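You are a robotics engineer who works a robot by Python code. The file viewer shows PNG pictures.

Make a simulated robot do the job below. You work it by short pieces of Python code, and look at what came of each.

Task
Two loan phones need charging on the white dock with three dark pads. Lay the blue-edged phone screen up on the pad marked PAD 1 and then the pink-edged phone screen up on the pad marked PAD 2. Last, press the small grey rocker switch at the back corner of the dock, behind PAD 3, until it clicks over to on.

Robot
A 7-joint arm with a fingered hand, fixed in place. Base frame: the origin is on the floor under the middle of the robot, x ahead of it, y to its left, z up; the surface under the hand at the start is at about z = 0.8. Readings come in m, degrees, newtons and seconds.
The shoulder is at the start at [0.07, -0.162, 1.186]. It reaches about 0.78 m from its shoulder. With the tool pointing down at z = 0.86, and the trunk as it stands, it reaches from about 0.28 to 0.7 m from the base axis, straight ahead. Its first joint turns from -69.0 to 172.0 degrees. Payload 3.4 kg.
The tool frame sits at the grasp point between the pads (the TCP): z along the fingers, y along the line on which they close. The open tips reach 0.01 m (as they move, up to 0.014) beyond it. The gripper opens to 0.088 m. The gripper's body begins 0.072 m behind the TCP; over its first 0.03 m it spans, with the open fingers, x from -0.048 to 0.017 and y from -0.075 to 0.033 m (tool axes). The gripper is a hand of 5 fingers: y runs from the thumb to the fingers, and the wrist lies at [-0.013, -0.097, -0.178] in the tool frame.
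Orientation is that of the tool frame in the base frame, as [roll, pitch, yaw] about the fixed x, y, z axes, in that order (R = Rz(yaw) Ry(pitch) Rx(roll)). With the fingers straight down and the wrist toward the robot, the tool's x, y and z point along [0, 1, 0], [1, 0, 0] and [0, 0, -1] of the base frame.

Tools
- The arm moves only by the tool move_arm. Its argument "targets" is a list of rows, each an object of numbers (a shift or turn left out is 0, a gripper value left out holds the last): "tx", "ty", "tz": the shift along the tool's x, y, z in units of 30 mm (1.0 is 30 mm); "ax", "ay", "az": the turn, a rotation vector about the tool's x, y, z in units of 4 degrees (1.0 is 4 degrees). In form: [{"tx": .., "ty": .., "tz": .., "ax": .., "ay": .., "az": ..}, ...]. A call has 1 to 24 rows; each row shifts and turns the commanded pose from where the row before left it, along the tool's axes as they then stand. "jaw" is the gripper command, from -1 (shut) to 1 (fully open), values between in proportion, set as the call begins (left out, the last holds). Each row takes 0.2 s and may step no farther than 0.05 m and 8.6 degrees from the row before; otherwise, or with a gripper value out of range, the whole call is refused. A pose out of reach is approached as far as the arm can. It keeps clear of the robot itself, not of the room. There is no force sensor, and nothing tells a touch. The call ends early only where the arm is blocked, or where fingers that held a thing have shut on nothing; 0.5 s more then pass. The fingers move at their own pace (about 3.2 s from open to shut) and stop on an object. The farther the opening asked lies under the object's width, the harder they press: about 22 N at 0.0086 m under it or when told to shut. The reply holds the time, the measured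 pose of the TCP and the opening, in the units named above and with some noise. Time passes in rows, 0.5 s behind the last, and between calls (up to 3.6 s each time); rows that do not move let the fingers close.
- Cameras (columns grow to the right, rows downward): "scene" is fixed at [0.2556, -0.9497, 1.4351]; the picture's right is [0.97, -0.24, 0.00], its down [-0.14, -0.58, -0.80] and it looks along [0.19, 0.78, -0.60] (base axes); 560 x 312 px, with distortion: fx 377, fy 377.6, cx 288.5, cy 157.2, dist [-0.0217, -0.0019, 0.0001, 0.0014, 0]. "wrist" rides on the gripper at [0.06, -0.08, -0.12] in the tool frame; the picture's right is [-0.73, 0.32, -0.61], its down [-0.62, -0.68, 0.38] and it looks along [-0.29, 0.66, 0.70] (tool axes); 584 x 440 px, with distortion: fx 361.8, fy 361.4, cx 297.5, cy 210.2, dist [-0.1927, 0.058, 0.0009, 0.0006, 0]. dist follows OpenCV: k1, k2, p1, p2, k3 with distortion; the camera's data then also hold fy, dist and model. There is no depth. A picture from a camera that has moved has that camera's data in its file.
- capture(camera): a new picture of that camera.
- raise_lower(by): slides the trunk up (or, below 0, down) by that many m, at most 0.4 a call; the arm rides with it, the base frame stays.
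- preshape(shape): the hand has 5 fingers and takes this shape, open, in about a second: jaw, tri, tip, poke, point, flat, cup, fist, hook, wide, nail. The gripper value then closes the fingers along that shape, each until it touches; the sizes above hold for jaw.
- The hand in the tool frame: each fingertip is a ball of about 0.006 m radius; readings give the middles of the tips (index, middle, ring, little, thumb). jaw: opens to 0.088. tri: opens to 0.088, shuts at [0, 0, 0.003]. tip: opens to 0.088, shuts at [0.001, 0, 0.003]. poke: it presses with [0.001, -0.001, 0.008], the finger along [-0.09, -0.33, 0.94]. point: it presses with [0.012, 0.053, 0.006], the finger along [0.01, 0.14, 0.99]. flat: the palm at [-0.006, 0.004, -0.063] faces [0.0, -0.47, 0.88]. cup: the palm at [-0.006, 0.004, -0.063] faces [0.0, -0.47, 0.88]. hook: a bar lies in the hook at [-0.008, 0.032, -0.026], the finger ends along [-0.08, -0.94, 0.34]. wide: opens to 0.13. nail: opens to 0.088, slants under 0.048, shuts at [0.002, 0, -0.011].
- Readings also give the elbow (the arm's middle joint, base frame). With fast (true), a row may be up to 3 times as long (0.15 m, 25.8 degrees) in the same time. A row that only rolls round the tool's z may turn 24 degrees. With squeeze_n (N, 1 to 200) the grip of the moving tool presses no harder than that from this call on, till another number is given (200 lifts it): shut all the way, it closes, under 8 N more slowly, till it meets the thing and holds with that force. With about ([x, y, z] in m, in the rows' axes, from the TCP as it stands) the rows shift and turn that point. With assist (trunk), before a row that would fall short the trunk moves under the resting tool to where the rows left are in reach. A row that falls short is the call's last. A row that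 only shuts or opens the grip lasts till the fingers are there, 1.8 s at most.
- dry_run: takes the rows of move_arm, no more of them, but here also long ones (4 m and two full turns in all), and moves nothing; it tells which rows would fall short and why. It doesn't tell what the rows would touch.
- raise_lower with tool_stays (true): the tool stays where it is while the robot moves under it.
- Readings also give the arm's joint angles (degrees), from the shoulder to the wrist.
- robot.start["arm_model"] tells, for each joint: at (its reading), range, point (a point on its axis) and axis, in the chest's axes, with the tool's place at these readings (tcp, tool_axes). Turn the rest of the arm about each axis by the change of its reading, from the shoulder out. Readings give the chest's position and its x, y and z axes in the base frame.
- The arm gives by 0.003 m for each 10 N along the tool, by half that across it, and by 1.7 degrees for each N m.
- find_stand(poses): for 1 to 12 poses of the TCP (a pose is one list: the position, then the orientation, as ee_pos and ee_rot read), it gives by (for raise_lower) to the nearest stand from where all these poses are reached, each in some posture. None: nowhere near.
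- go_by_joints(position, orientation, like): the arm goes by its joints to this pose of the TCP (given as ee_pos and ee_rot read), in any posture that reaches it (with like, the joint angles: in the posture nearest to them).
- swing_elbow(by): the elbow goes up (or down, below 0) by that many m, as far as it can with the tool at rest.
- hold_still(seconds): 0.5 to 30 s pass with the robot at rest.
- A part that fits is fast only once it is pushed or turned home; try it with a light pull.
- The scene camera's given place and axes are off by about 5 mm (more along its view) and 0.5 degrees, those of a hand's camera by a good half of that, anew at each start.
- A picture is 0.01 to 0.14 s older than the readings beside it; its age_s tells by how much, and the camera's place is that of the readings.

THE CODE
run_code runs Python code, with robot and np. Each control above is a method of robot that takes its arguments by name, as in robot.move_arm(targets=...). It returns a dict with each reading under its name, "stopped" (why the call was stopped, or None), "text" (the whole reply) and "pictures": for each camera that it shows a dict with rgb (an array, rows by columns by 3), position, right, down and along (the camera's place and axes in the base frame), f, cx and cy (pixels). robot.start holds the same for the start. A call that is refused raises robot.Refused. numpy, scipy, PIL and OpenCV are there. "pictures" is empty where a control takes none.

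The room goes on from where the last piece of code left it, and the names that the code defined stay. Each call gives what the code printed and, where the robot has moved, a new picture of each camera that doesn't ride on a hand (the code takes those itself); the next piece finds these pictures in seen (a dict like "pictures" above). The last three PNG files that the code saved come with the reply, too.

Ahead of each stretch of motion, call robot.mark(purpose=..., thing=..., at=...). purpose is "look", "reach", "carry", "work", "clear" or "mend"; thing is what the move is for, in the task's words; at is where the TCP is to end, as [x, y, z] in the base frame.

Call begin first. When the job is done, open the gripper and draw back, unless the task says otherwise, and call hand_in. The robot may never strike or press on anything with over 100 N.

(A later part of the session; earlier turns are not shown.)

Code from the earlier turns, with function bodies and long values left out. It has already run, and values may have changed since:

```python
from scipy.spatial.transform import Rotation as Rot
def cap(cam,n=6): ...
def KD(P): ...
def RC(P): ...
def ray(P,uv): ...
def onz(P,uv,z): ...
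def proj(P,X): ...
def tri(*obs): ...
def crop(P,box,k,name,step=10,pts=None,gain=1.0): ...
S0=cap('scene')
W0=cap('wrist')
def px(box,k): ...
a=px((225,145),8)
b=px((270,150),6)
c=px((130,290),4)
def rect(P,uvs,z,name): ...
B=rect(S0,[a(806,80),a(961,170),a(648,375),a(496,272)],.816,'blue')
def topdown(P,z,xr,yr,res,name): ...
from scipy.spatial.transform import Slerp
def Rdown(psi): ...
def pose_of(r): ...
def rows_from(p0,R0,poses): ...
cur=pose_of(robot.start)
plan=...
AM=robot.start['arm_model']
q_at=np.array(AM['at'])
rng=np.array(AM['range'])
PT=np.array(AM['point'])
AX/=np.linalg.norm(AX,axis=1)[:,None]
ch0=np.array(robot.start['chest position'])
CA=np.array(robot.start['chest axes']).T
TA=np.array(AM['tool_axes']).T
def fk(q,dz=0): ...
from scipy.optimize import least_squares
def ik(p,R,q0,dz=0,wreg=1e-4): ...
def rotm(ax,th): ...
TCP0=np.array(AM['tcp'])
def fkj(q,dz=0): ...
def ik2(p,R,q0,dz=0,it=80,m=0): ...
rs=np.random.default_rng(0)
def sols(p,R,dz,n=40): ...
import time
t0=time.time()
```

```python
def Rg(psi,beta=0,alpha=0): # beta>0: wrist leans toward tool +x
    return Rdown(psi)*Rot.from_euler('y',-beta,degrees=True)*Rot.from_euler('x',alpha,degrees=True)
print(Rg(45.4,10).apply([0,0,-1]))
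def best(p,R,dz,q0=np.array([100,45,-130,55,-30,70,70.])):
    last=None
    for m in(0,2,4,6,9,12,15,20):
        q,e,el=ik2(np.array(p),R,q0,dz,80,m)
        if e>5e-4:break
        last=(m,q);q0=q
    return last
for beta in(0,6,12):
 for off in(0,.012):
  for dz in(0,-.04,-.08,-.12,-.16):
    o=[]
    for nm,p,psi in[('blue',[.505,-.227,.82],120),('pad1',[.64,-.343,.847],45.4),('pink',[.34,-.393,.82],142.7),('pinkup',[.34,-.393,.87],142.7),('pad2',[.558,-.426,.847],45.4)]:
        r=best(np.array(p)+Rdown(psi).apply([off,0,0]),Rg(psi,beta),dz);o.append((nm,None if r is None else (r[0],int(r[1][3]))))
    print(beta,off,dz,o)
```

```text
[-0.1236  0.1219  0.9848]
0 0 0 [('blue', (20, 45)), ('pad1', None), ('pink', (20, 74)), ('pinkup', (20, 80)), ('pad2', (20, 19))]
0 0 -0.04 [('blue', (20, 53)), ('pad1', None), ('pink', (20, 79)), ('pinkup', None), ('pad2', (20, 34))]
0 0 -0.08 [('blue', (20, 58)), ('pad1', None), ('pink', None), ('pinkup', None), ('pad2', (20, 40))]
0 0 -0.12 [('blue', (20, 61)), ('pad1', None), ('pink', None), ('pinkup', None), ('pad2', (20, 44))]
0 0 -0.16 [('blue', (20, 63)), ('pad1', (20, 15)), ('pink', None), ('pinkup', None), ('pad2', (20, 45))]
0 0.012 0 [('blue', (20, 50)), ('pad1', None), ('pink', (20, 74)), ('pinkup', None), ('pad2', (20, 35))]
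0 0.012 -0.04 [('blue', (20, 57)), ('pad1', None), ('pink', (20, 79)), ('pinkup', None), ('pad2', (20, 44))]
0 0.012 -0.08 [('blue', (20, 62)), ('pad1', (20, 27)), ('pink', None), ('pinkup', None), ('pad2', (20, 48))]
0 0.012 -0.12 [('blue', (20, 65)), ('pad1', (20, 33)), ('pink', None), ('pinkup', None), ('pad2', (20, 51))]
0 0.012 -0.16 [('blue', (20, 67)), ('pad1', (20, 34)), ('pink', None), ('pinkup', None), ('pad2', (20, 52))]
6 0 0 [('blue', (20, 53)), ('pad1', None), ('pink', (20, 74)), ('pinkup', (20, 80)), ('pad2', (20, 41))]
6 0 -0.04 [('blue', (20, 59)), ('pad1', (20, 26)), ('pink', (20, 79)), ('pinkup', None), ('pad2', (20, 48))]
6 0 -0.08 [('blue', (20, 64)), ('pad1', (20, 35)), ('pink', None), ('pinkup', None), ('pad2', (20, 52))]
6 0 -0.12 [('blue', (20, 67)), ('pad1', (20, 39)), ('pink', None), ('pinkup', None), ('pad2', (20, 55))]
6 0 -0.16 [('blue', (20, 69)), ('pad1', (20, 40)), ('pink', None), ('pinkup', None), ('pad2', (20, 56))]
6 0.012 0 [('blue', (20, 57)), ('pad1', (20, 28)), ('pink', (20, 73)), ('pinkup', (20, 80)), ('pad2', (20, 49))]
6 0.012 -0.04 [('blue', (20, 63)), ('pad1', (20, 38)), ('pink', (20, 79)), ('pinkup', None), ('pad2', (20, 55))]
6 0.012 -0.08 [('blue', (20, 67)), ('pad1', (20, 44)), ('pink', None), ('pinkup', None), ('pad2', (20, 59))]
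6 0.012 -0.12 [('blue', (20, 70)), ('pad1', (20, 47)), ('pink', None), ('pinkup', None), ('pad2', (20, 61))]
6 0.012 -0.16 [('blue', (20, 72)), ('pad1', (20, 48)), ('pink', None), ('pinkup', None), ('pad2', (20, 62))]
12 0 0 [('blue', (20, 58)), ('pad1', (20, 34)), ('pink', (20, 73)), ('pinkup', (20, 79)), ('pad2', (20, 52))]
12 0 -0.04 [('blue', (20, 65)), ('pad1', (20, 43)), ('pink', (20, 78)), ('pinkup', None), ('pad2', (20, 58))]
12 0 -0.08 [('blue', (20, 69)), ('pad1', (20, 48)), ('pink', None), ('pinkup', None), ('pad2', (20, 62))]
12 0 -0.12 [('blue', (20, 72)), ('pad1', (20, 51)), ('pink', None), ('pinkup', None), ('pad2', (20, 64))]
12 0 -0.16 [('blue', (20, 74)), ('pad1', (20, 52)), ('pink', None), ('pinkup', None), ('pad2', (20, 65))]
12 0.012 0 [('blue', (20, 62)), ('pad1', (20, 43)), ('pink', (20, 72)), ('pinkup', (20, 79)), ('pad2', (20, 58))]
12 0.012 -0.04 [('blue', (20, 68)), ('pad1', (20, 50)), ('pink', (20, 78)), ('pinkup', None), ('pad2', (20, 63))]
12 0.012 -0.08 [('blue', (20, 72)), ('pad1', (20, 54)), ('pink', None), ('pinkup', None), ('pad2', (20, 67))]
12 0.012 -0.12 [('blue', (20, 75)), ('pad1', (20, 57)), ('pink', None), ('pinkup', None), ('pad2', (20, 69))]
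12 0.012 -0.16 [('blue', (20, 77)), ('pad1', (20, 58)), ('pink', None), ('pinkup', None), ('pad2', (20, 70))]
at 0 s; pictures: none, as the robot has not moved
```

```python
s3=px((0,0),3);w2=px((0,0),2)
print('dryer bottom',tri((S0,s3(1101,450)),(W0,w2(397,525))))
print('dryer top',tri((S0,s3(1136,218)),(W0,w2(548,180))))
print('dryer top2',tri((S0,s3(1178,174)),(W0,w2(548,180))), onz(S0,s3(1488,303),1.06))
def best(p,R,dz,q0=np.array([100,45,-130,55,-30,70,70.])):
    last=None
    for m in(0,2,4,6,9,12,15,20):
        q,e,el=ik2(np.array(p),R,np.clip(q0,rng[:,0]+m,rng[:,1]-m),dz,120,m)
        if e>5e-4:break
        last=(m,q);q0=q
    return last
for beta in(4,7,10):
 for off in(.008,):
  for dz in(.06,.03,0,-.03,-.06):
    o=[]
    for nm,p,psi in[('bluepre',[.505,-.227,.90],120),('blue',[.505,-.227,.82],120),('pad1',[.64,-.343,.847],45.4),('pink',[.34,-.393,.82],142.7),('pinkup',[.34,-.393,.88],142.7),('pad2',[.558,-.426,.847],45.4)]:
        r=best(np.array(p)+Rdown(psi).apply([off,0,0]),Rg(psi,beta),dz);o.append((nm,None if r is None else (r[0],int(r[1][3]))))
    print(beta,off,dz,o)
pp=np.array([.505,-.227,.90])+Rdown(120).apply([.008,0,0])
m,qg=best(pp,Rg(120,7),0);print(qg)
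for s_ in np.linspace(0,1,11):
    q=q_at+(qg-q_at)*s_;p,R,pts=fk(q);print(round(s_,1),p,R.apply([0,0,1]),'fing',p+R.apply([0,.06,0]),'cam',p+R.apply([.06,-.08,-.12]))
```

```text
dryer bottom (array([ 0.6724, -0.1623,  0.8135]), [0.0011, 0.0011])
dryer top (array([ 0.7235, -0.0898,  1.0309]), [0.0225, 0.0225])
dryer top2 (array([ 0.7455, -0.0878,  1.0462]), [0.0028, 0.0028]) [ 0.8396 -0.3747  1.06  ]
4 0.008 0.06 [('bluepre', (12, 57)), ('blue', (9, 37)), ('pad1', None), ('pink', (9, 63)), ('pinkup', (4, 74)), ('pad2', (15, 17))]
4 0.008 0.03 [('bluepre', (9, 61)), ('blue', (12, 47)), ('pad1', None), ('pink', (6, 69)), ('pinkup', (2, 78)), ('pad2', (20, 34))]
4 0.008 0 [('bluepre', (9, 65)), ('blue', (12, 53)), ('pad1', None), ('pink', (4, 74)), ('pinkup', None), ('pad2', (20, 42))]
4 0.008 -0.03 [('bluepre', (6, 67)), ('blue', (12, 58)), ('pad1', (20, 25)), ('pink', (2, 78)), ('pinkup', None), ('pad2', (20, 48))]
4 0.008 -0.06 [('bluepre', (6, 69)), ('blue', (9, 62)), ('pad1', (20, 33)), ('pink', None), ('pinkup', None), ('pad2', (20, 52))]
7 0.008 0.06 [('bluepre', (15, 60)), ('blue', (12, 41)), ('pad1', None), ('pink', (9, 62)), ('pinkup', (4, 73)), ('pad2', (20, 31))]
7 0.008 0.03 [('bluepre', (12, 64)), ('blue', (15, 50)), ('pad1', None), ('pink', (6, 68)), ('pinkup', (2, 77)), ('pad2', (20, 41))]
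7 0.008 0 [('bluepre', (12, 67)), ('blue', (15, 56)), ('pad1', (20, 26)), ('pink', (4, 73)), ('pinkup', None), ('pad2', (20, 48))]
7 0.008 -0.03 [('bluepre', (9, 69)), ('blue', (12, 61)), ('pad1', (20, 35)), ('pink', (2, 77)), ('pinkup', None), ('pad2', (20, 53))]
7 0.008 -0.06 [('bluepre', (9, 71)), ('blue', (12, 65)), ('pad1', (20, 41)), ('pink', None), ('pinkup', None), ('pad2', (20, 56))]
10 0.008 0.06 [('bluepre', (15, 62)), ('blue', (15, 45)), ('pad1', None), ('pink', (9, 62)), ('pinkup', (6, 73)), ('pad2', (20, 39))]
10 0.008 0.03 [('bluepre', (15, 66)), ('blue', (15, 53)), ('pad1', (20, 25)), ('pink', (6, 68)), ('pinkup', (2, 77)), ('pad2', (20, 47))]
10 0.008 0 [('bluepre', (12, 70)), ('blue', (15, 59)), ('pad1', (20, 36)), ('pink', (6, 73)), ('pinkup', None), ('pad2', (20, 53))]
10 0.008 -0.03 [('bluepre', (12, 72)), ('blue', (15, 64)), ('pad1', (20, 42)), ('pink', (2, 77)), ('pinkup', None), ('pad2', (20, 58))]
10 0.008 -0.06 [('bluepre', (9, 73)), ('blue', (15, 68)), ('pad1', (20, 47)), ('pink', None), ('pinkup', None), ('pad2', (20, 61))]
[  97.883    43.393  -131.4894   67.6773  -28.0391   69.       55.7315]
0.0 [ 0.5297 -0.1373  1.1303] [ 0.0002 -0.0007 -1.    ] fing [ 0.5897 -0.1374  1.1304] cam [ 0.4497 -0.0771  1.2503]
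0.1 [ 0.525  -0.1334  1.0973] [-0.1386  0.2342 -0.9623] fing [ 0.5812 -0.1504  1.0851] cam [ 0.4859 -0.083   1.2399]
0.2 [ 0.5225 -0.1319  1.069 ] [-0.1802  0.4518 -0.8737] fing [ 0.567  -0.1632  1.0436] cam [ 0.5236 -0.101   1.2221]
0.3 [ 0.5224 -0.1342  1.0434] [-0.1239  0.6195 -0.7752] fing [ 0.548  -0.1745  1.0071] cam [ 0.5568 -0.1304  1.1957]
0.4 [ 0.5237 -0.1408  1.019 ] [ 0.0059  0.7116 -0.7026] fing [ 0.5261 -0.1829  0.9764] cam [ 0.5798 -0.1686  1.1621]
0.5 [ 0.5249 -0.1518  0.9951] [ 0.1665  0.7153 -0.6787] fing [ 0.5036 -0.1878  0.952 ] cam [ 0.5885 -0.2114  1.1248]
0.6 [ 0.5242 -0.1665  0.9717] [ 0.3083  0.6352 -0.7081] fing [ 0.4834 -0.1889  0.9339] cam [ 0.5816 -0.2536  1.088 ]
0.7 [ 0.5208 -0.1834  0.9495] [ 0.388   0.4929 -0.7788] fing [ 0.4681 -0.1868  0.921 ] cam [ 0.5612 -0.2901  1.0562]
0.8 [ 0.5145 -0.2008  0.9295] [ 0.3793  0.323  -0.8671] fing [ 0.4598 -0.1831  0.9122] cam [ 0.5321 -0.3171  1.0323]
0.9 [ 0.5063 -0.2171  0.9128] [ 0.2786  0.1665 -0.9459] fing [ 0.4598 -0.1798  0.9057] cam [ 0.5007 -0.3327  1.0177]
1.0 [ 0.498 -0.231  0.9  ] [ 0.1058  0.0608 -0.9925] fing [ 0.4681 -0.179   0.9   ] cam [ 0.4738 -0.3373  1.0118]
at 0 s; pictures: none, as the robot has not moved
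```

```python
def show(r):
    print({k:r[k] for k in('stopped','t','ee_pos','ee_rot','grip_width','fingertips','joint angles','elbow','chest position') if k in r})
pp=np.array([.505,-.227,.90])+Rdown(120).apply([.006,0,0])
robot.mark(purpose='reach',thing='blue-edged phone',at=[.500,-.230,.818])
r=robot.preshape(shape='tri');show(r)
r=robot.go_by_joints(position=pp.tolist(),orientation=Rg(120,7).as_euler('xyz',degrees=True).tolist(),like=qg.tolist());show(r);print(r['text'])
cur=(pp,Rg(120,7))
W1=cap('wrist');S1=cap('scene')
crop(W1,(0,0,584,440),2,'w.png',20,pts=proj(W1,B))
```

```text
{'stopped': None, 't': 0.9, 'ee_pos': [0.5311, -0.1391, 1.1289], 'ee_rot': [-179.9, -0.1, 89.8], 'grip_width': 0.0863, 'fingertips': [[0.0073, 0.0487, 0.0011], [-0.0062, 0.05, 0.0041], [-0.021, -0.0067, -0.0426], [-0.0308, -0.007, -0.0454], [-0.0011, -0.0498, 0.0012]], 'joint angles': [109.3, 46.4, -91.0, 108.0, -106.0, 80.9, -116.9], 'elbow': [0.2916, -0.3664, 1.2624], 'chest position': [0.001, -0.0023, 1.1866]}
{'stopped': None, 't': 5.0, 'ee_pos': [0.4989, -0.2297, 0.9007], 'ee_rot': [179.8, 6.7, -150.1], 'grip_width': 0.0863, 'fingertips': [[0.0073, 0.0487, 0.0011], [-0.0062, 0.05, 0.0041], [-0.0208, -0.0055, -0.0471], [-0.0316, -0.0068, -0.0514], [-0.0011, -0.0498, 0.0012]], 'joint angles': [96.7, 43.9, -128.4, 67.7, -30.5, 69.8, 57.7], 'elbow': [0.3098, -0.3603, 1.1967], 'chest position': [0.0012, -0.0026, 1.1865]}
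t: 5.0
ee_pos: [0.4989, -0.2297, 0.9007]
ee_rot: [179.8, 6.7, -150.1]
grip_width: 0.0863
shape: tri
fingertips: [[0.0073, 0.0487, 0.0011], [-0.0062, 0.05, 0.0041], [-0.0208, -0.0055, -0.0471], [-0.0316, -0.0068, -0.0514], [-0.0011, -0.0498, 0.0012]]
joint angles: [96.7, 43.9, -128.4, 67.7, -30.5, 69.8, 57.7]
elbow: [0.3098, -0.3603, 1.1967]
trunk travel left (down, up): [-0.672, 0.268]
chest position: [0.0012, -0.0026, 1.1865]
chest axes: [[1.0, 0.0, -0.001], [0.0, 1.0, 0.002], [0.001, -0.002, 1.0]]
at 5 s; pictures: scene, w.png
```

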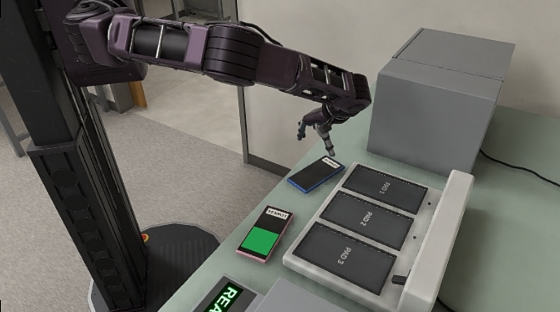

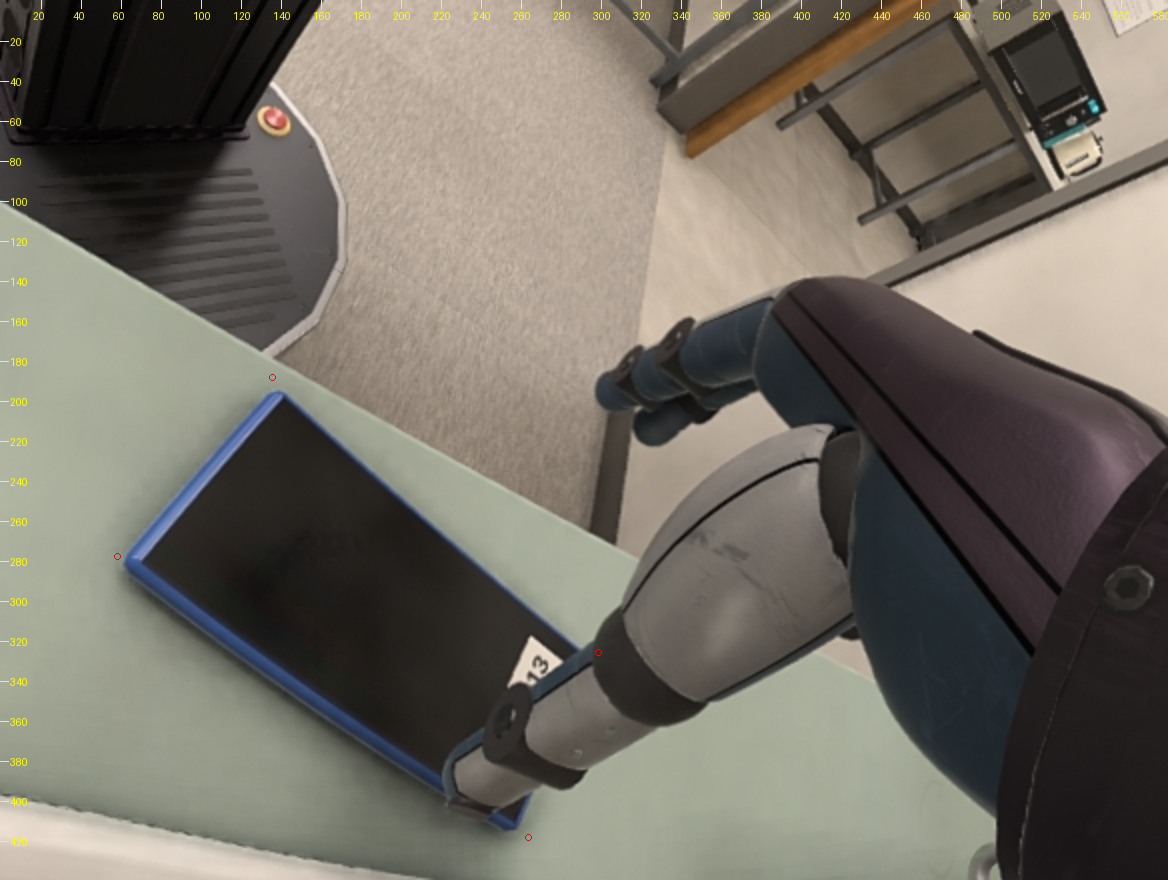

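```python
crop(W1,(50,185,170,305),8,'a.png',gain=1.4)
crop(W1,(200,300,320,425),8,'b.png',gain=1.4)
crop(W0,(135,325,215,385),12,'c.png',gain=1.4)
```

```text
at 5 s; pictures: a.png, b.png, c.png
```

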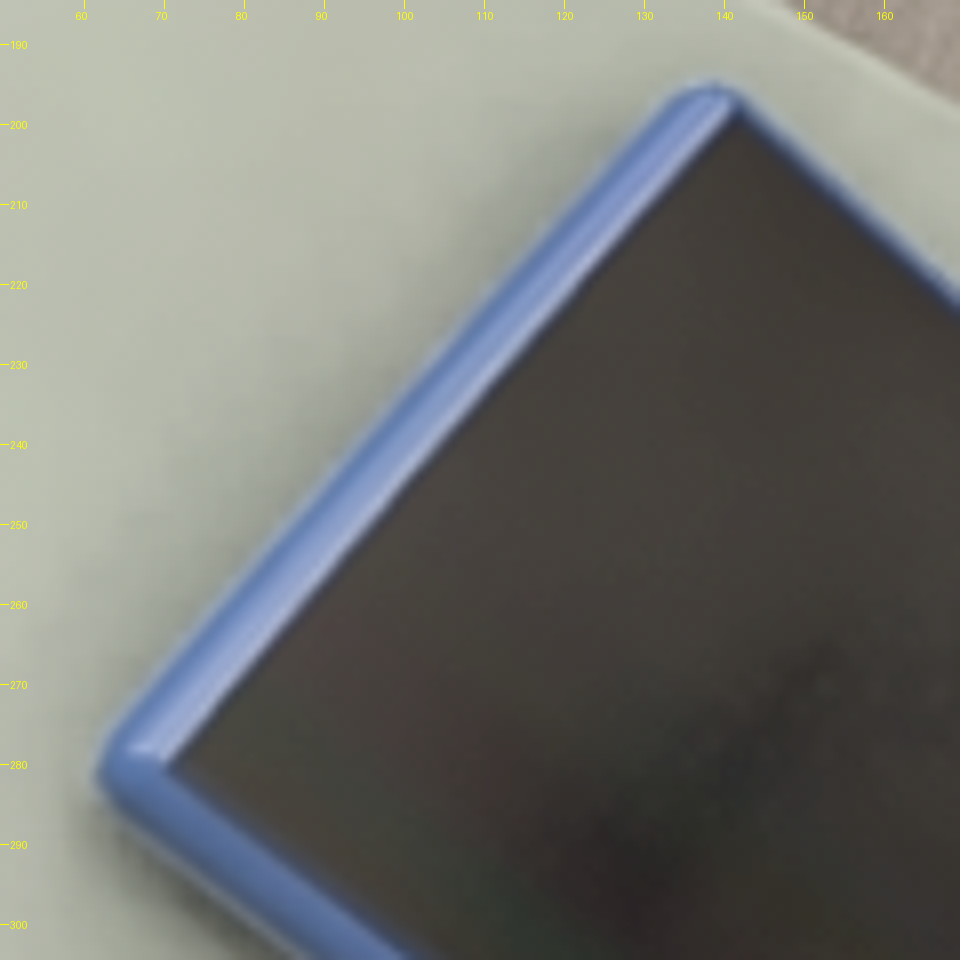

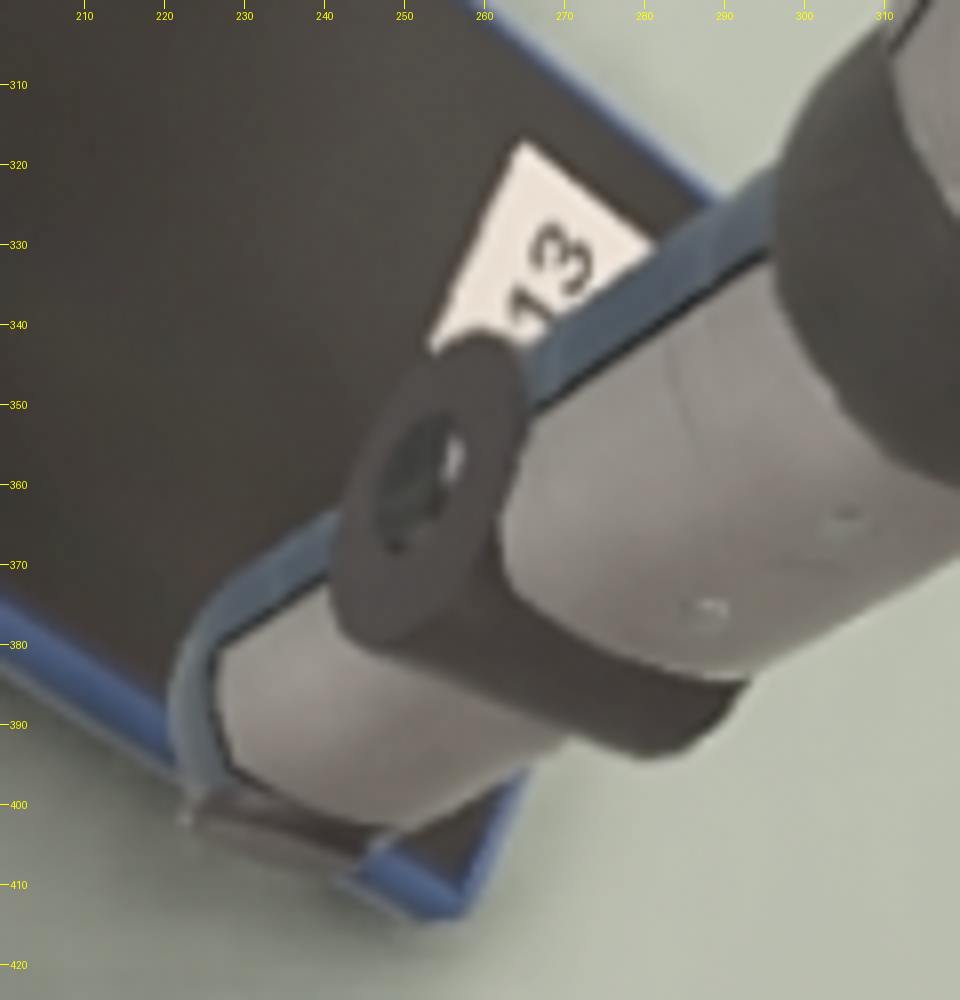

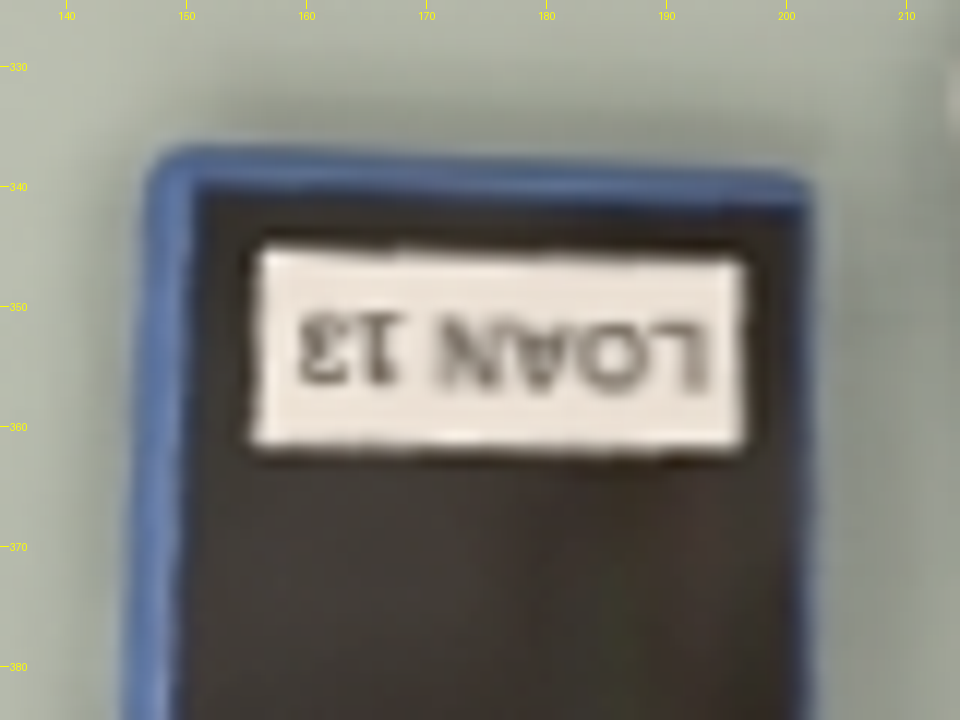

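```python
r1=r
def tips(r):
    p,R=pose_of(r);return p+R.apply(np.array(r['fingertips']))
crop(W1,(285,160,365,235),12,'a.png',gain=1.6,pts=proj(W1,tips(r1)))
crop(S0,(285,0,365,55),12,'b.png',gain=1.3,pts=proj(S0,tips(robot.start)))
crop(S1,(280,105,360,185),12,'c.png',gain=1.3,pts=proj(S1,tips(r1)))
print(proj(W1,tips(r1)),proj(S0,tips(robot.start)),proj(S1,tips(r1)))
```

```text
[[309.4481 191.9047]
 [324.9634 209.1243]
 [408.0351 287.6773]
 [435.7592 304.1531]
 [241.3167 389.5796]] [[340.9613  39.541 ]
 [343.4158  41.8327]
 [345.5385  42.641 ]
 [347.6471  37.6459]
 [300.818   43.6721]] [[299.4547 139.7828]
 [302.9079 137.9287]
 [322.4819 127.7974]
 [325.8934 124.4737]
 [331.1243 155.1201]]
at 5 s; pictures: a.png, b.png, c.png
```

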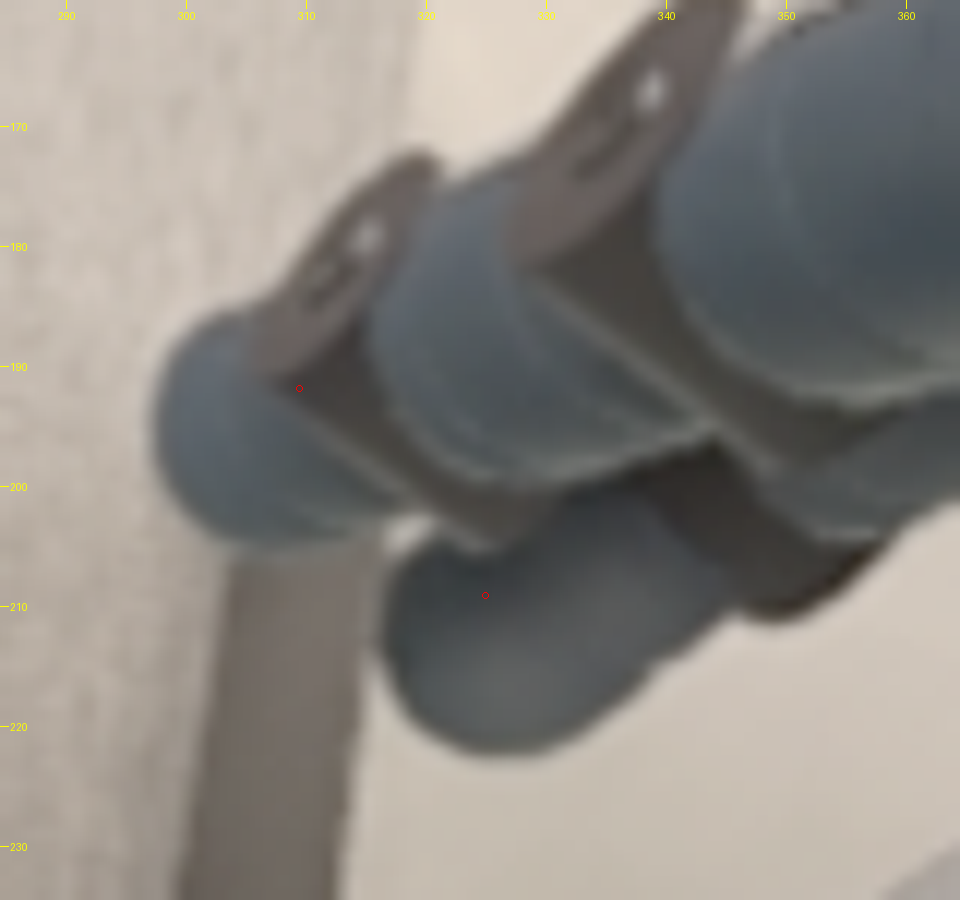

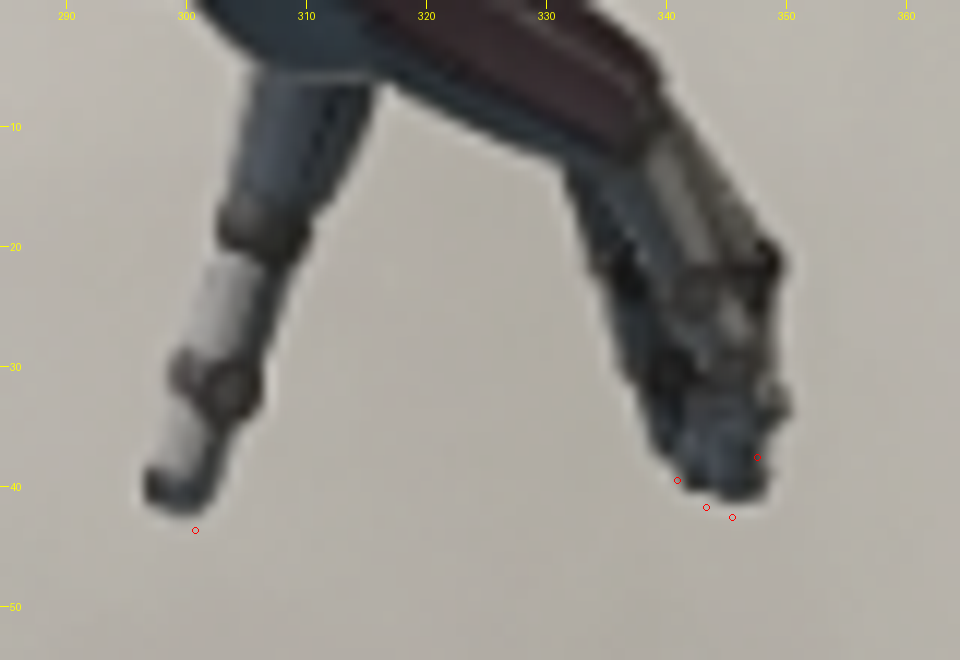

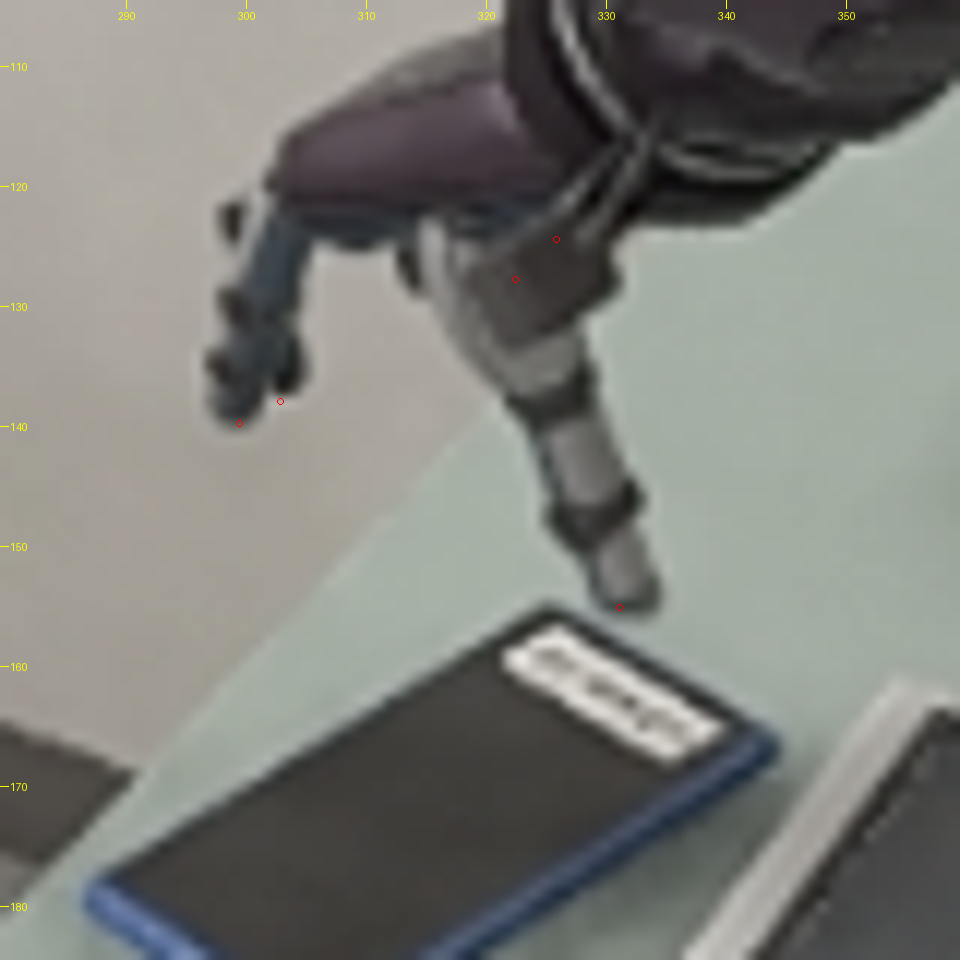

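```python
a1=px((50,185),8);b1=px((200,300),8);c0=px((135,325),12)
PIC={'S':S0,'W0':W0,'W1':W1}
OBS={ # name: (zgroup,[(pic,uv,sigma)])
'bNL':('ph',[('W1',a1(738,112),.7),('S',a(510,269),.7)]),
'bNR':('ph',[('W1',a1(168,768),.7),('S',a(646,367),.6)]),
'bFR':('ph',[('W1',b1(457,884),.7),('W0',c0(802,205),.6),('S',a(946,163),.8)]),
'bFL':('ph',[('W0',c0(192,186),.6),('S',a(806,82),.8)]),
'l1':('ph',[('W0',c0(256,245),.5),('S',a(803,96),.7)]),
'l2':('ph',[('W0',c0(746,262),.5),('S',a(923,164),.7)]),
'l3':('ph',[('W0',c0(746,451),.5),('S',a(889,190),.7)]),
'l4':('ph',[('W0',c0(250,445),.5),('S',a(773,122),.7),('W1',b1(523,138),.6)]),
'p1a':('pad',[('S',b(526,84),.6),('W0',c(421,182),.7)]),'p1b':('pad',[('S',b(429,219),.6),('W0',c(505,488),.7)]),'p1c':('pad',[('S',b(879,390),.6),('W0',c(886,304),.7)]),
'p1d':('pad',[('S',b(950,231),.6)]),'p2b':('pad',[('S',b(295,402),.6)]),
'p2a':('pad',[('S',b(411,240),.6),('W0',c(521,537),.7)]),'p2d':('pad',[('S',b(866,411),.6),('W0',c(897,344),.7)]),'p2c':('pad',[('S',b(779,607),.6),('W0',c(973,592),.7)]),
'led2':(None,[('S',b(867,524),.4),('W0',c(958,451),.5)]),
}
t0_,t1_=tips(robot.start),tips(r1)
KNOWN=[('W1',t1_[0],(307.2,195.3),2),('W1',t1_[1],(326.4,212.6),2),('S',t0_[4],(299.6,39.3),1),('S',t0_[2],(345.8,38.8),1),('S',t1_[0],(299.2,138),.8),('S',t1_[1],(303,135.3),.8),('S',t1_[4],(331.5,153),.8)]
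def corr(P,e):
    Q=dict(P);M=RC(P);Q['position']=np.array(P['position'])+M@e[:3];M2=M@Rot.from_rotvec(e[3:]).as_matrix()
    Q['right'],Q['down'],Q['along']=M2.T;return Q
def BA():
    global ES,EW,PTS
    names=list(OBS);wk=[k for k in PIC if k!='S']
    X0=[tri(*[(PIC[k],uv) for k,uv,s in OBS[n][1]])[0] if len(OBS[n][1])>1 else onz(PIC[OBS[n][1][0][0]],OBS[n][1][0][1],.825) for n in names]
    def f(x):
        es,ew=x[:6],x[6:12];ep=x[12:12+6*len(wk)].reshape(-1,6);X=x[12+6*len(wk):].reshape(-1,3)
        C={'S':corr(S0,es)}
        for i,k in enumerate(wk):C[k]=corr(PIC[k],ew+ep[i])
        o=[es/np.r_[.004,.004,.007,[np.radians(.4)]*3],ew/np.r_[.002,.002,.003,[np.radians(.25)]*3],(ep/np.r_[[.0004]*3,[np.radians(.06)]*3]).ravel()]
        for n,Xi in zip(names,X):
            for k,uv,s in OBS[n][1]:o.append((proj(C[k],Xi)[0]-uv)/s)
        for k,Xi,uv,s in KNOWN:o.append((proj(C[k],Xi)[0]-uv)/s)
        for g in set(v[0] for v in OBS.values())-{None}:
            z=np.array([Xi[2] for n,Xi in zip(names,X) if OBS[n][0]==g]);o.append((z-z.mean())/.0002)
        return np.concatenate(o)
    res=least_squares(f,np.r_[np.zeros(12+6*len(wk)),np.ravel(X0)],x_scale=.001)
    ES,EW=res.x[:6],res.x[6:12];n0=12+6*len(wk);PTS=dict(zip(names,res.x[n0:].reshape(-1,3)))
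    sd=np.sqrt(np.diag(np.linalg.inv(res.jac.T@res.jac)))[n0:].reshape(-1,3)
    print('chi2',2*res.cost,'dof',len(res.fun)-len(res.x),'ES',ES,'EW',EW)
    for n,s in zip(names,sd):print(n,PTS[n],s)
BA()
for u,v in[('bNL','bNR'),('bNR','bFR'),('bFL','bFR'),('bNL','bFL'),('l1','l2'),('l2','l3')]:
    e=PTS[v]-PTS[u];print(u,v,np.linalg.norm(e).round(4),np.degrees(np.arctan2(e[1],e[0])).round(1))
print(np.mean([PTS[k] for k in('bNL','bNR','bFR','bFL')],0))
```

```text
chi2 18.43092806672537 dof 47 ES [-0.0004  0.001   0.0082 -0.0046  0.0011  0.0046] EW [ 0.0003 -0.0014 -0.0038 -0.0019 -0.0027 -0.0026]
bNL [ 0.4282 -0.2317  0.8094] [0.001  0.001  0.0016]
bNR [ 0.4598 -0.2885  0.8094] [0.0008 0.0009 0.0016]
bFR [ 0.5831 -0.219   0.8094] [0.0008 0.0009 0.0016]
bFL [ 0.5513 -0.1625  0.8094] [0.0009 0.0011 0.0016]
l1 [ 0.5496 -0.1709  0.8094] [0.0008 0.0011 0.0016]
l2 [ 0.5751 -0.2163  0.8094] [0.0009 0.001  0.0016]
l3 [ 0.5586 -0.2259  0.8094] [0.0009 0.001  0.0016]
l4 [ 0.5332 -0.1805  0.8094] [0.0006 0.001  0.0016]
p1a [ 0.6076 -0.2469  0.8313] [0.0011 0.0012 0.0018]
p1b [ 0.5379 -0.3171  0.8313] [0.001  0.0012 0.0018]
p1c [ 0.6658 -0.4454  0.8313] [0.0016 0.0017 0.0018]
p1d [ 0.7355 -0.3748  0.8313] [0.0025 0.0024 0.0018]
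p2b [ 0.4565 -0.4002  0.8313] [0.0016 0.0022 0.0018]
p2a [ 0.5268 -0.3285  0.8313] [0.001  0.0012 0.0018]
p2d [ 0.6544 -0.4555  0.8313] [0.0016 0.0017 0.0018]
p2c [ 0.5831 -0.5277  0.8313] [0.0015 0.0018 0.0018]
led2 [ 0.6298 -0.5022  0.8306] [0.0015 0.0016 0.0022]
bNL bNR 0.065 -60.9
bNR bFR 0.1415 29.4
bFL bFR 0.0649 -60.7
bNL bFL 0.1412 29.4
l1 l2 0.0521 -60.7
l2 l3 0.0192 -149.8
[ 0.5056 -0.2254  0.8094]
at 5 s; pictures: none, as the robot has not moved
```

```python
def smooth(s): return s*s*(3-2*s)
def line(p1,R1,n,start=None,ease=True):
    p0,R0=start or cur;sl=Slerp([0,1],Rot.concatenate([R0,R1]));out=[]
    for i in range(1,n+1):
        s=smooth(i/n) if ease else i/n;out.append((p0+(np.array(p1)-p0)*s,sl(s)))
    return out
def go(poses,**kw):
    global cur,r
    r=robot.move_arm(targets=rows_from(*cur,poses),**kw);cur=(np.array(poses[-1][0],float),poses[-1][1]);show(r)
    p,R=pose_of(r);print('err',p-cur[0],np.degrees((R*cur[1].inv()).as_rotvec()));return r
Wc=corr(W1,EW);cb=np.array([.5056,-.2254,.8094]);yb=Rdown(119.3).apply([0,1,0])
for z in(.8094,.807,.803,.801):print(z,(onz(Wc,a1(955,285),z)-cb)@yb,(onz(Wc,a1(310,945),z)-cb)@yb)
Rb=Rg(119.3,7);gb=cb+Rdown(119.3).apply([.005,0,0])
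go(line([gb[0],gb[1],.826],Rb,6),jaw=.84)
print(tips(r))
W2=cap('wrist');r2=r
crop(W2,(0,0,584,440),2,'w.png',20,pts=proj(corr(W2,EW),[PTS[k] for k in('bNL','bNR','bFR','bFL','l4')]))
```

```text
0.8094 0.03387168100089377 -0.03621798790298454
0.807 0.03523644395507731 -0.03567290996678346
0.803 0.03751104887871659 -0.03476444673978164
0.801 0.038648351340536256 -0.03431021512628075
{'stopped': None, 't': 6.5, 'ee_pos': [0.5031, -0.2275, 0.8259], 'ee_rot': [180.0, 7.2, -150.6], 'grip_width': 0.0807, 'fingertips': [[0.0068, 0.046, 0.0032], [-0.0068, 0.0461, 0.0026], [-0.0208, -0.0055, -0.0471], [-0.0316, -0.0068, -0.0514], [-0.0004, -0.0469, 0.0018]], 'joint angles': [84.8, 39.3, -125.8, 57.6, -29.2, 66.8, 51.0], 'elbow': [0.3229, -0.3372, 1.146], 'chest position': [0.0012, -0.0026, 1.1865]}
err [ 0.0019  0.0003 -0.0001] [ 0.098  -0.1743  0.1   ]
[[ 0.475  -0.1905  0.8219]
 [ 0.4866 -0.1839  0.8242]
 [ 0.5186 -0.2251  0.8752]
 [ 0.5281 -0.2212  0.8809]
 [ 0.5267 -0.2681  0.8242]]
at 7 s; pictures: scene, w.png
```

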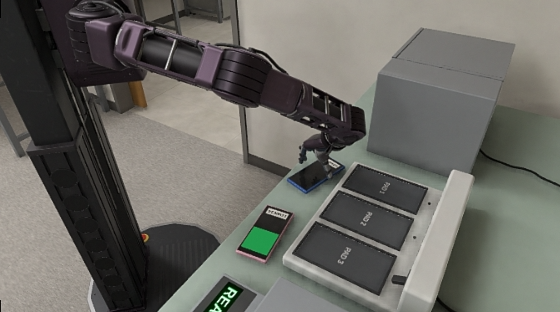

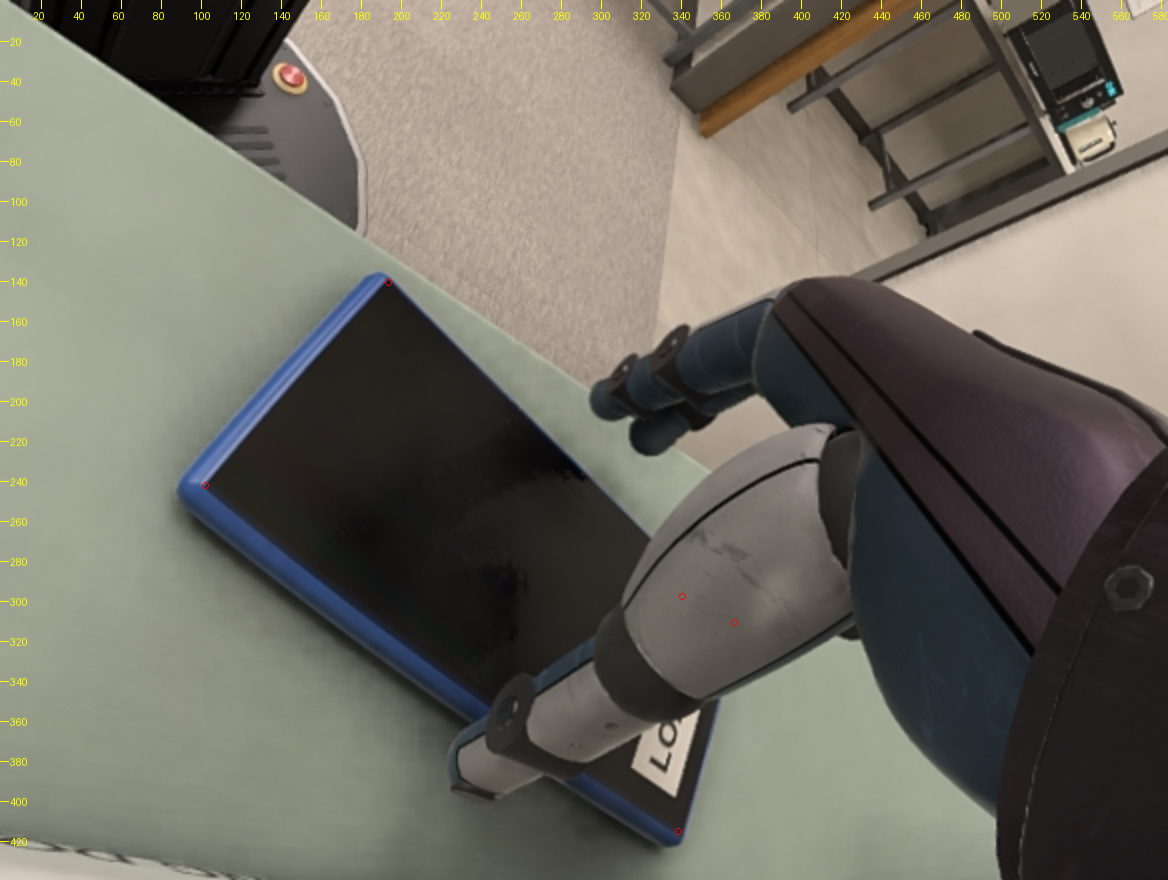

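```python
cp1=np.mean([PTS[k] for k in('p1a','p1b','p1c','p1d')],0);cp2=np.mean([PTS[k] for k in('p2a','p2b','p2c','p2d')],0);print(cp1,cp2)
for beta,off in[(2,.008),(3,.010),(4,.010),(4,.014)]:
    g=cb+Rdown(119.3).apply([off,0,0]);t=cp1+Rdown(45.1).apply([off,0,0])
    pl=[([g[0],g[1],.809],Rg(119.3,beta)),([g[0],g[1],.87],Rg(119.3,beta)),([t[0],t[1],.87],Rg(45.1,beta)),([t[0],t[1],.838],Rg(45.1,beta))]
    print(beta,off,robot.dry_run(targets=rows_from(*cur,pl))['text'])
    for dz in(0,-.03,-.06,-.09):print('   ',dz,best([t[0],t[1],.838],Rg(45.1,beta),dz))
crop(W2,(80,125,220,265),7,'a.png',gain=1.4)
crop(W2,(290,340,380,430),10,'b.png',gain=1.4)
```

```text
[ 0.6367 -0.3461  0.8313] [ 0.5552 -0.428   0.8313]
2 0.008 would fall short: row 4 (row 4: the arm is stretched; short by 0.026 m and 0.0 degrees; the last pose is in reach with the trunk moved by -0.05 m; with assist the robot looks for a place from which the rows are in reach)
fingertips at the last pose, as now bent (base frame): [[0.659, -0.303, 0.835], [0.669, -0.313, 0.835], [0.641, -0.358, 0.885], [0.647, -0.366, 0.891], [0.598, -0.374, 0.836]]
    0 None
    -0.03 None
    -0.06 (20, array([  85.6289,   36.3046, -127.    ,   26.5872,  -16.4817,   54.7623,
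        100.9066]))
    -0.09 (20, array([  90.9146,   39.0826, -126.9734,   33.0163,  -20.9484,   54.14  ,
        105.1476]))
3 0.01 would fall short: row 4 (row 4: the arm is stretched; short by 0.009 m and 0.0 degrees; the last pose is in reach with the trunk moved by -0.05 m; with assist the robot looks for a place from which the rows are in reach)
fingertips at the last pose, as now bent (base frame): [[0.657, -0.301, 0.835], [0.667, -0.311, 0.835], [0.639, -0.356, 0.885], [0.645, -0.364, 0.891], [0.597, -0.372, 0.836]]
    0 None
    -0.03 (20, array([  81.3249,   34.669 , -126.8806,   23.6411,  -13.4685,   52.8218,
         97.3663]))
    -0.06 (20, array([  87.3761,   38.528 , -126.9909,   32.7081,  -18.7781,   50.7318,
        102.1575]))
    -0.09 (20, array([  92.2461,   40.7904, -126.9498,   37.7194,  -23.0815,   50.9705,
        106.3908]))
4 0.01 every row is in reach
fingertips at the last pose, as now bent (base frame): [[0.657, -0.302, 0.835], [0.667, -0.311, 0.835], [0.638, -0.356, 0.885], [0.644, -0.363, 0.892], [0.597, -0.372, 0.836]]
    0 None
    -0.03 (20, array([  82.6171,   36.2729, -127.    ,   28.0807,  -14.8484,   49.6341,
         97.8467]))
    -0.06 (20, array([  88.2053,   39.6037, -126.984 ,   35.6849,  -20.1588,   48.3828,
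        102.692 ]))
    -0.09 (20, array([  92.9328,   41.6902, -126.9295,   40.2095,  -24.4764,   48.9483,
        106.9873]))
4 0.014 every row is in reach
fingertips at the last pose, as now bent (base frame): [[0.655, -0.299, 0.835], [0.664, -0.309, 0.835], [0.635, -0.353, 0.885], [0.641, -0.36, 0.892], [0.594, -0.369, 0.836]]
    0 (15, array([  76.5412,   32.7394, -125.03  ,   19.8701,  -11.9199,   51.4121,
         94.0958]))
    -0.03 (20, array([  83.8836,   37.9155, -127.    ,   32.6182,  -16.4205,   47.1754,
         99.0845]))
    -0.06 (20, array([  89.1151,   40.8089, -126.9694,   39.0394,  -21.5817,   46.6201,
        103.9373]))
    -0.09 (20, array([  93.7214,   42.7335, -126.919 ,   43.119 ,  -25.8351,   47.489 ,
        108.2611]))
at 7 s; pictures: scene, a.png, b.png
```

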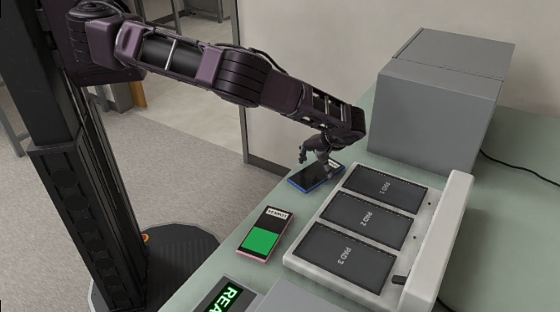

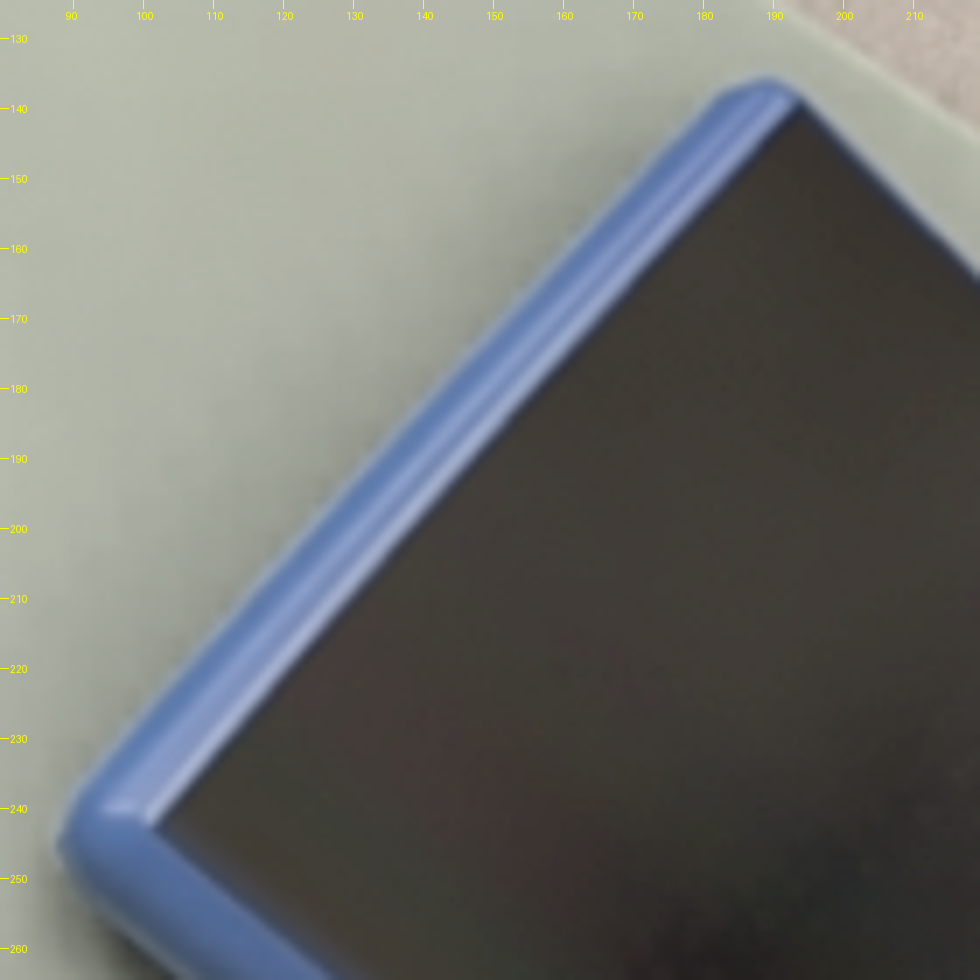

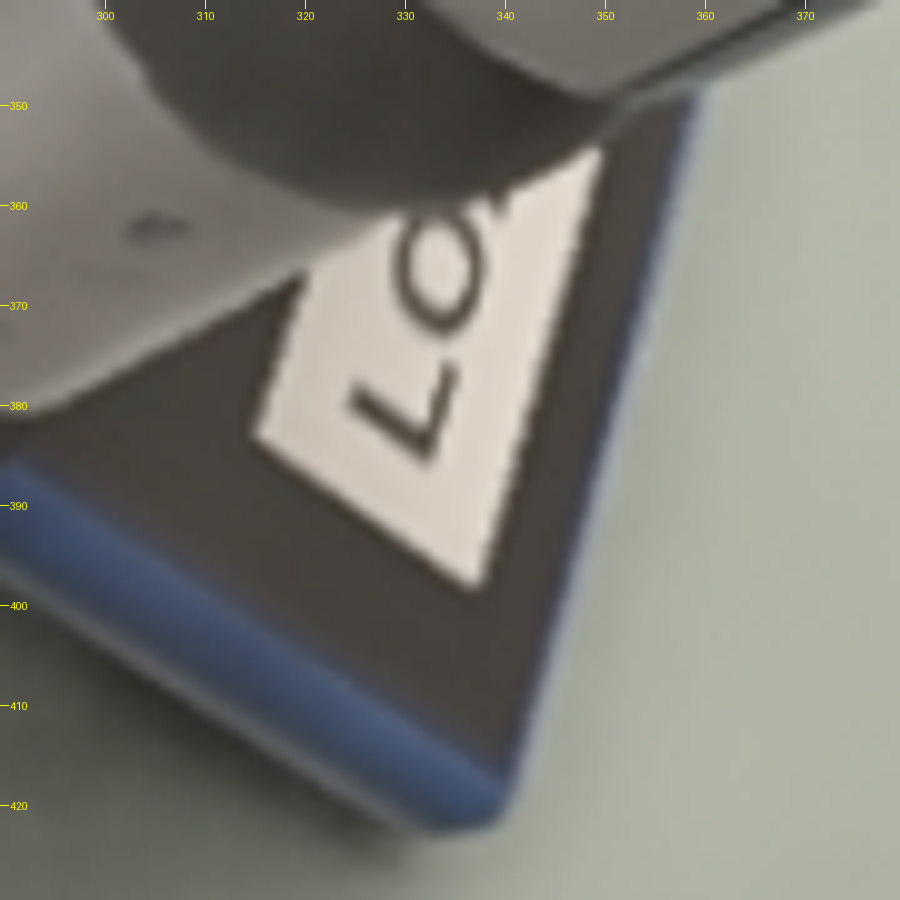

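```python
a2=px((80,125),7);b2=px((290,340),10);PIC['W2']=W2
for n,uv in[('bNL',a2(802,102)),('bNR',a2(152,828)),('bFR',b2(503,783)),('l2',b2(481,592)),('l3',b2(251,437))]:OBS[n][1].append(('W2',uv,.6))
BA()
cb=np.mean([PTS[k] for k in('bNL','bNR','bFR','bFL')],0);print(cb)
e=PTS['bFR']-PTS['bNR'];print(np.degrees(np.arctan2(e[1],e[0])))
Wc=corr(W2,EW)
for z in(.8094,.807,.803,.801):print(z,(onz(Wc,a2(975,268),z)-cb)@yb,(onz(Wc,b2(200,705),z)-cb)@yb)
```

```text
chi2 27.067826806640166 dof 57 ES [-0.0001  0.0012  0.0102 -0.0038  0.0009  0.0044] EW [ 0.0004 -0.0015 -0.0029 -0.0031 -0.0032 -0.0034]
bNL [ 0.4285 -0.232   0.8105] [0.0008 0.0009 0.0013]
bNR [ 0.4601 -0.2887  0.8105] [0.0007 0.0008 0.0013]
bFR [ 0.583  -0.2197  0.8105] [0.0007 0.0008 0.0013]
bFL [ 0.5509 -0.1627  0.8105] [0.0009 0.0011 0.0013]
l1 [ 0.5493 -0.1711  0.8105] [0.0008 0.001  0.0013]
l2 [ 0.5744 -0.216   0.8105] [0.0007 0.0008 0.0013]
l3 [ 0.558  -0.2254  0.8106] [0.0007 0.0008 0.0013]
l4 [ 0.533  -0.181   0.8105] [0.0006 0.0009 0.0013]
p1a [ 0.6072 -0.2469  0.832 ] [0.0011 0.0012 0.0017]
p1b [ 0.5376 -0.3169  0.832 ] [0.001  0.0012 0.0017]
p1c [ 0.6652 -0.4449  0.832 ] [0.0015 0.0016 0.0017]
p1d [ 0.7348 -0.3744  0.832 ] [0.0024 0.0024 0.0017]
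p2b [ 0.4566 -0.3998  0.832 ] [0.0016 0.0022 0.0017]
p2a [ 0.5266 -0.3283  0.832 ] [0.001  0.0012 0.0017]
p2d [ 0.6539 -0.455   0.832 ] [0.0015 0.0016 0.0017]
p2c [ 0.5828 -0.5271  0.832 ] [0.0015 0.0017 0.0017]
led2 [ 0.6294 -0.5015  0.8313] [0.0014 0.0015 0.002 ]
[ 0.5056 -0.2258  0.8105]
29.307180362415444
0.8094 0.03389545225852518 -0.03757111740966902
0.807 0.035985430905700465 -0.03678510385988107
0.803 0.03946872865099264 -0.03547508127690112
0.801 0.041210377523638736 -0.034820069985411185
at 7 s; pictures: none, as the robot has not moved
```

```python
OFF=.012;Rb=Rg(119.3,4,-.6);gb=cb+Rdown(119.3).apply([OFF,0,0])-[.001,0,0]
robot.mark(purpose='reach',thing='blue-edged phone',at=[float(gb[0]),float(gb[1]),.810])
go(line([gb[0],gb[1],.8100],Rb,5));print(tips(r))
go([cur]*2,jaw=-1,squeeze_n=20);print(tips(r))
W3=cap('wrist');r3=r
crop(W3,(0,0,584,440),2,'w.png',20,pts=proj(corr(W3,EW),[PTS[k] for k in('bNL','bNR','bFR','bFL','l2','l3')]))
```

```text
{'stopped': None, 't': 7.8, 'ee_pos': [0.4936, -0.2316, 0.8113], 'ee_rot': [179.2, 3.8, -150.6], 'grip_width': 0.0807, 'fingertips': [[0.0068, 0.046, 0.0032], [-0.0068, 0.0461, 0.0026], [-0.0208, -0.0055, -0.0471], [-0.0316, -0.0068, -0.0514], [-0.0004, -0.0469, 0.0018]], 'joint angles': [82.3, 37.8, -126.1, 54.0, -28.9, 69.3, 50.9], 'elbow': [0.3252, -0.3322, 1.1358], 'chest position': [0.0013, -0.0025, 1.1865]}
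err [-0.0005  0.0001  0.0013] [0.0759 0.2721 0.1136]
[[ 0.4652 -0.1947  0.8083]
 [ 0.477  -0.188   0.8098]
 [ 0.512  -0.2283  0.8596]
 [ 0.5218 -0.2243  0.8646]
 [ 0.5171 -0.2722  0.8089]]
{'stopped': None, 't': 9.5, 'ee_pos': [0.4938, -0.2316, 0.8114], 'ee_rot': [179.3, 4.0, -150.7], 'grip_width': 0.0668, 'fingertips': [[0.0072, 0.0393, 0.0027], [-0.0069, 0.0391, 0.0034], [-0.0201, -0.0052, -0.0507], [-0.0313, -0.0053, -0.0569], [-0.0002, -0.0393, 0.0031]], 'joint angles': [82.3, 37.8, -126.1, 54.1, -28.9, 69.2, 51.0], 'elbow': [0.3252, -0.3322, 1.1358], 'chest position': [0.0013, -0.0026, 1.1865]}
err [-0.0003  0.0001  0.0014] [0.087  0.0488 0.007 ]
[[ 0.4684 -0.2007  0.8087]
 [ 0.4808 -0.194   0.809 ]
 [ 0.5111 -0.2286  0.8633]
 [ 0.5205 -0.2235  0.8703]
 [ 0.5134 -0.2656  0.8078]]
at 10 s; pictures: scene, w.png
```

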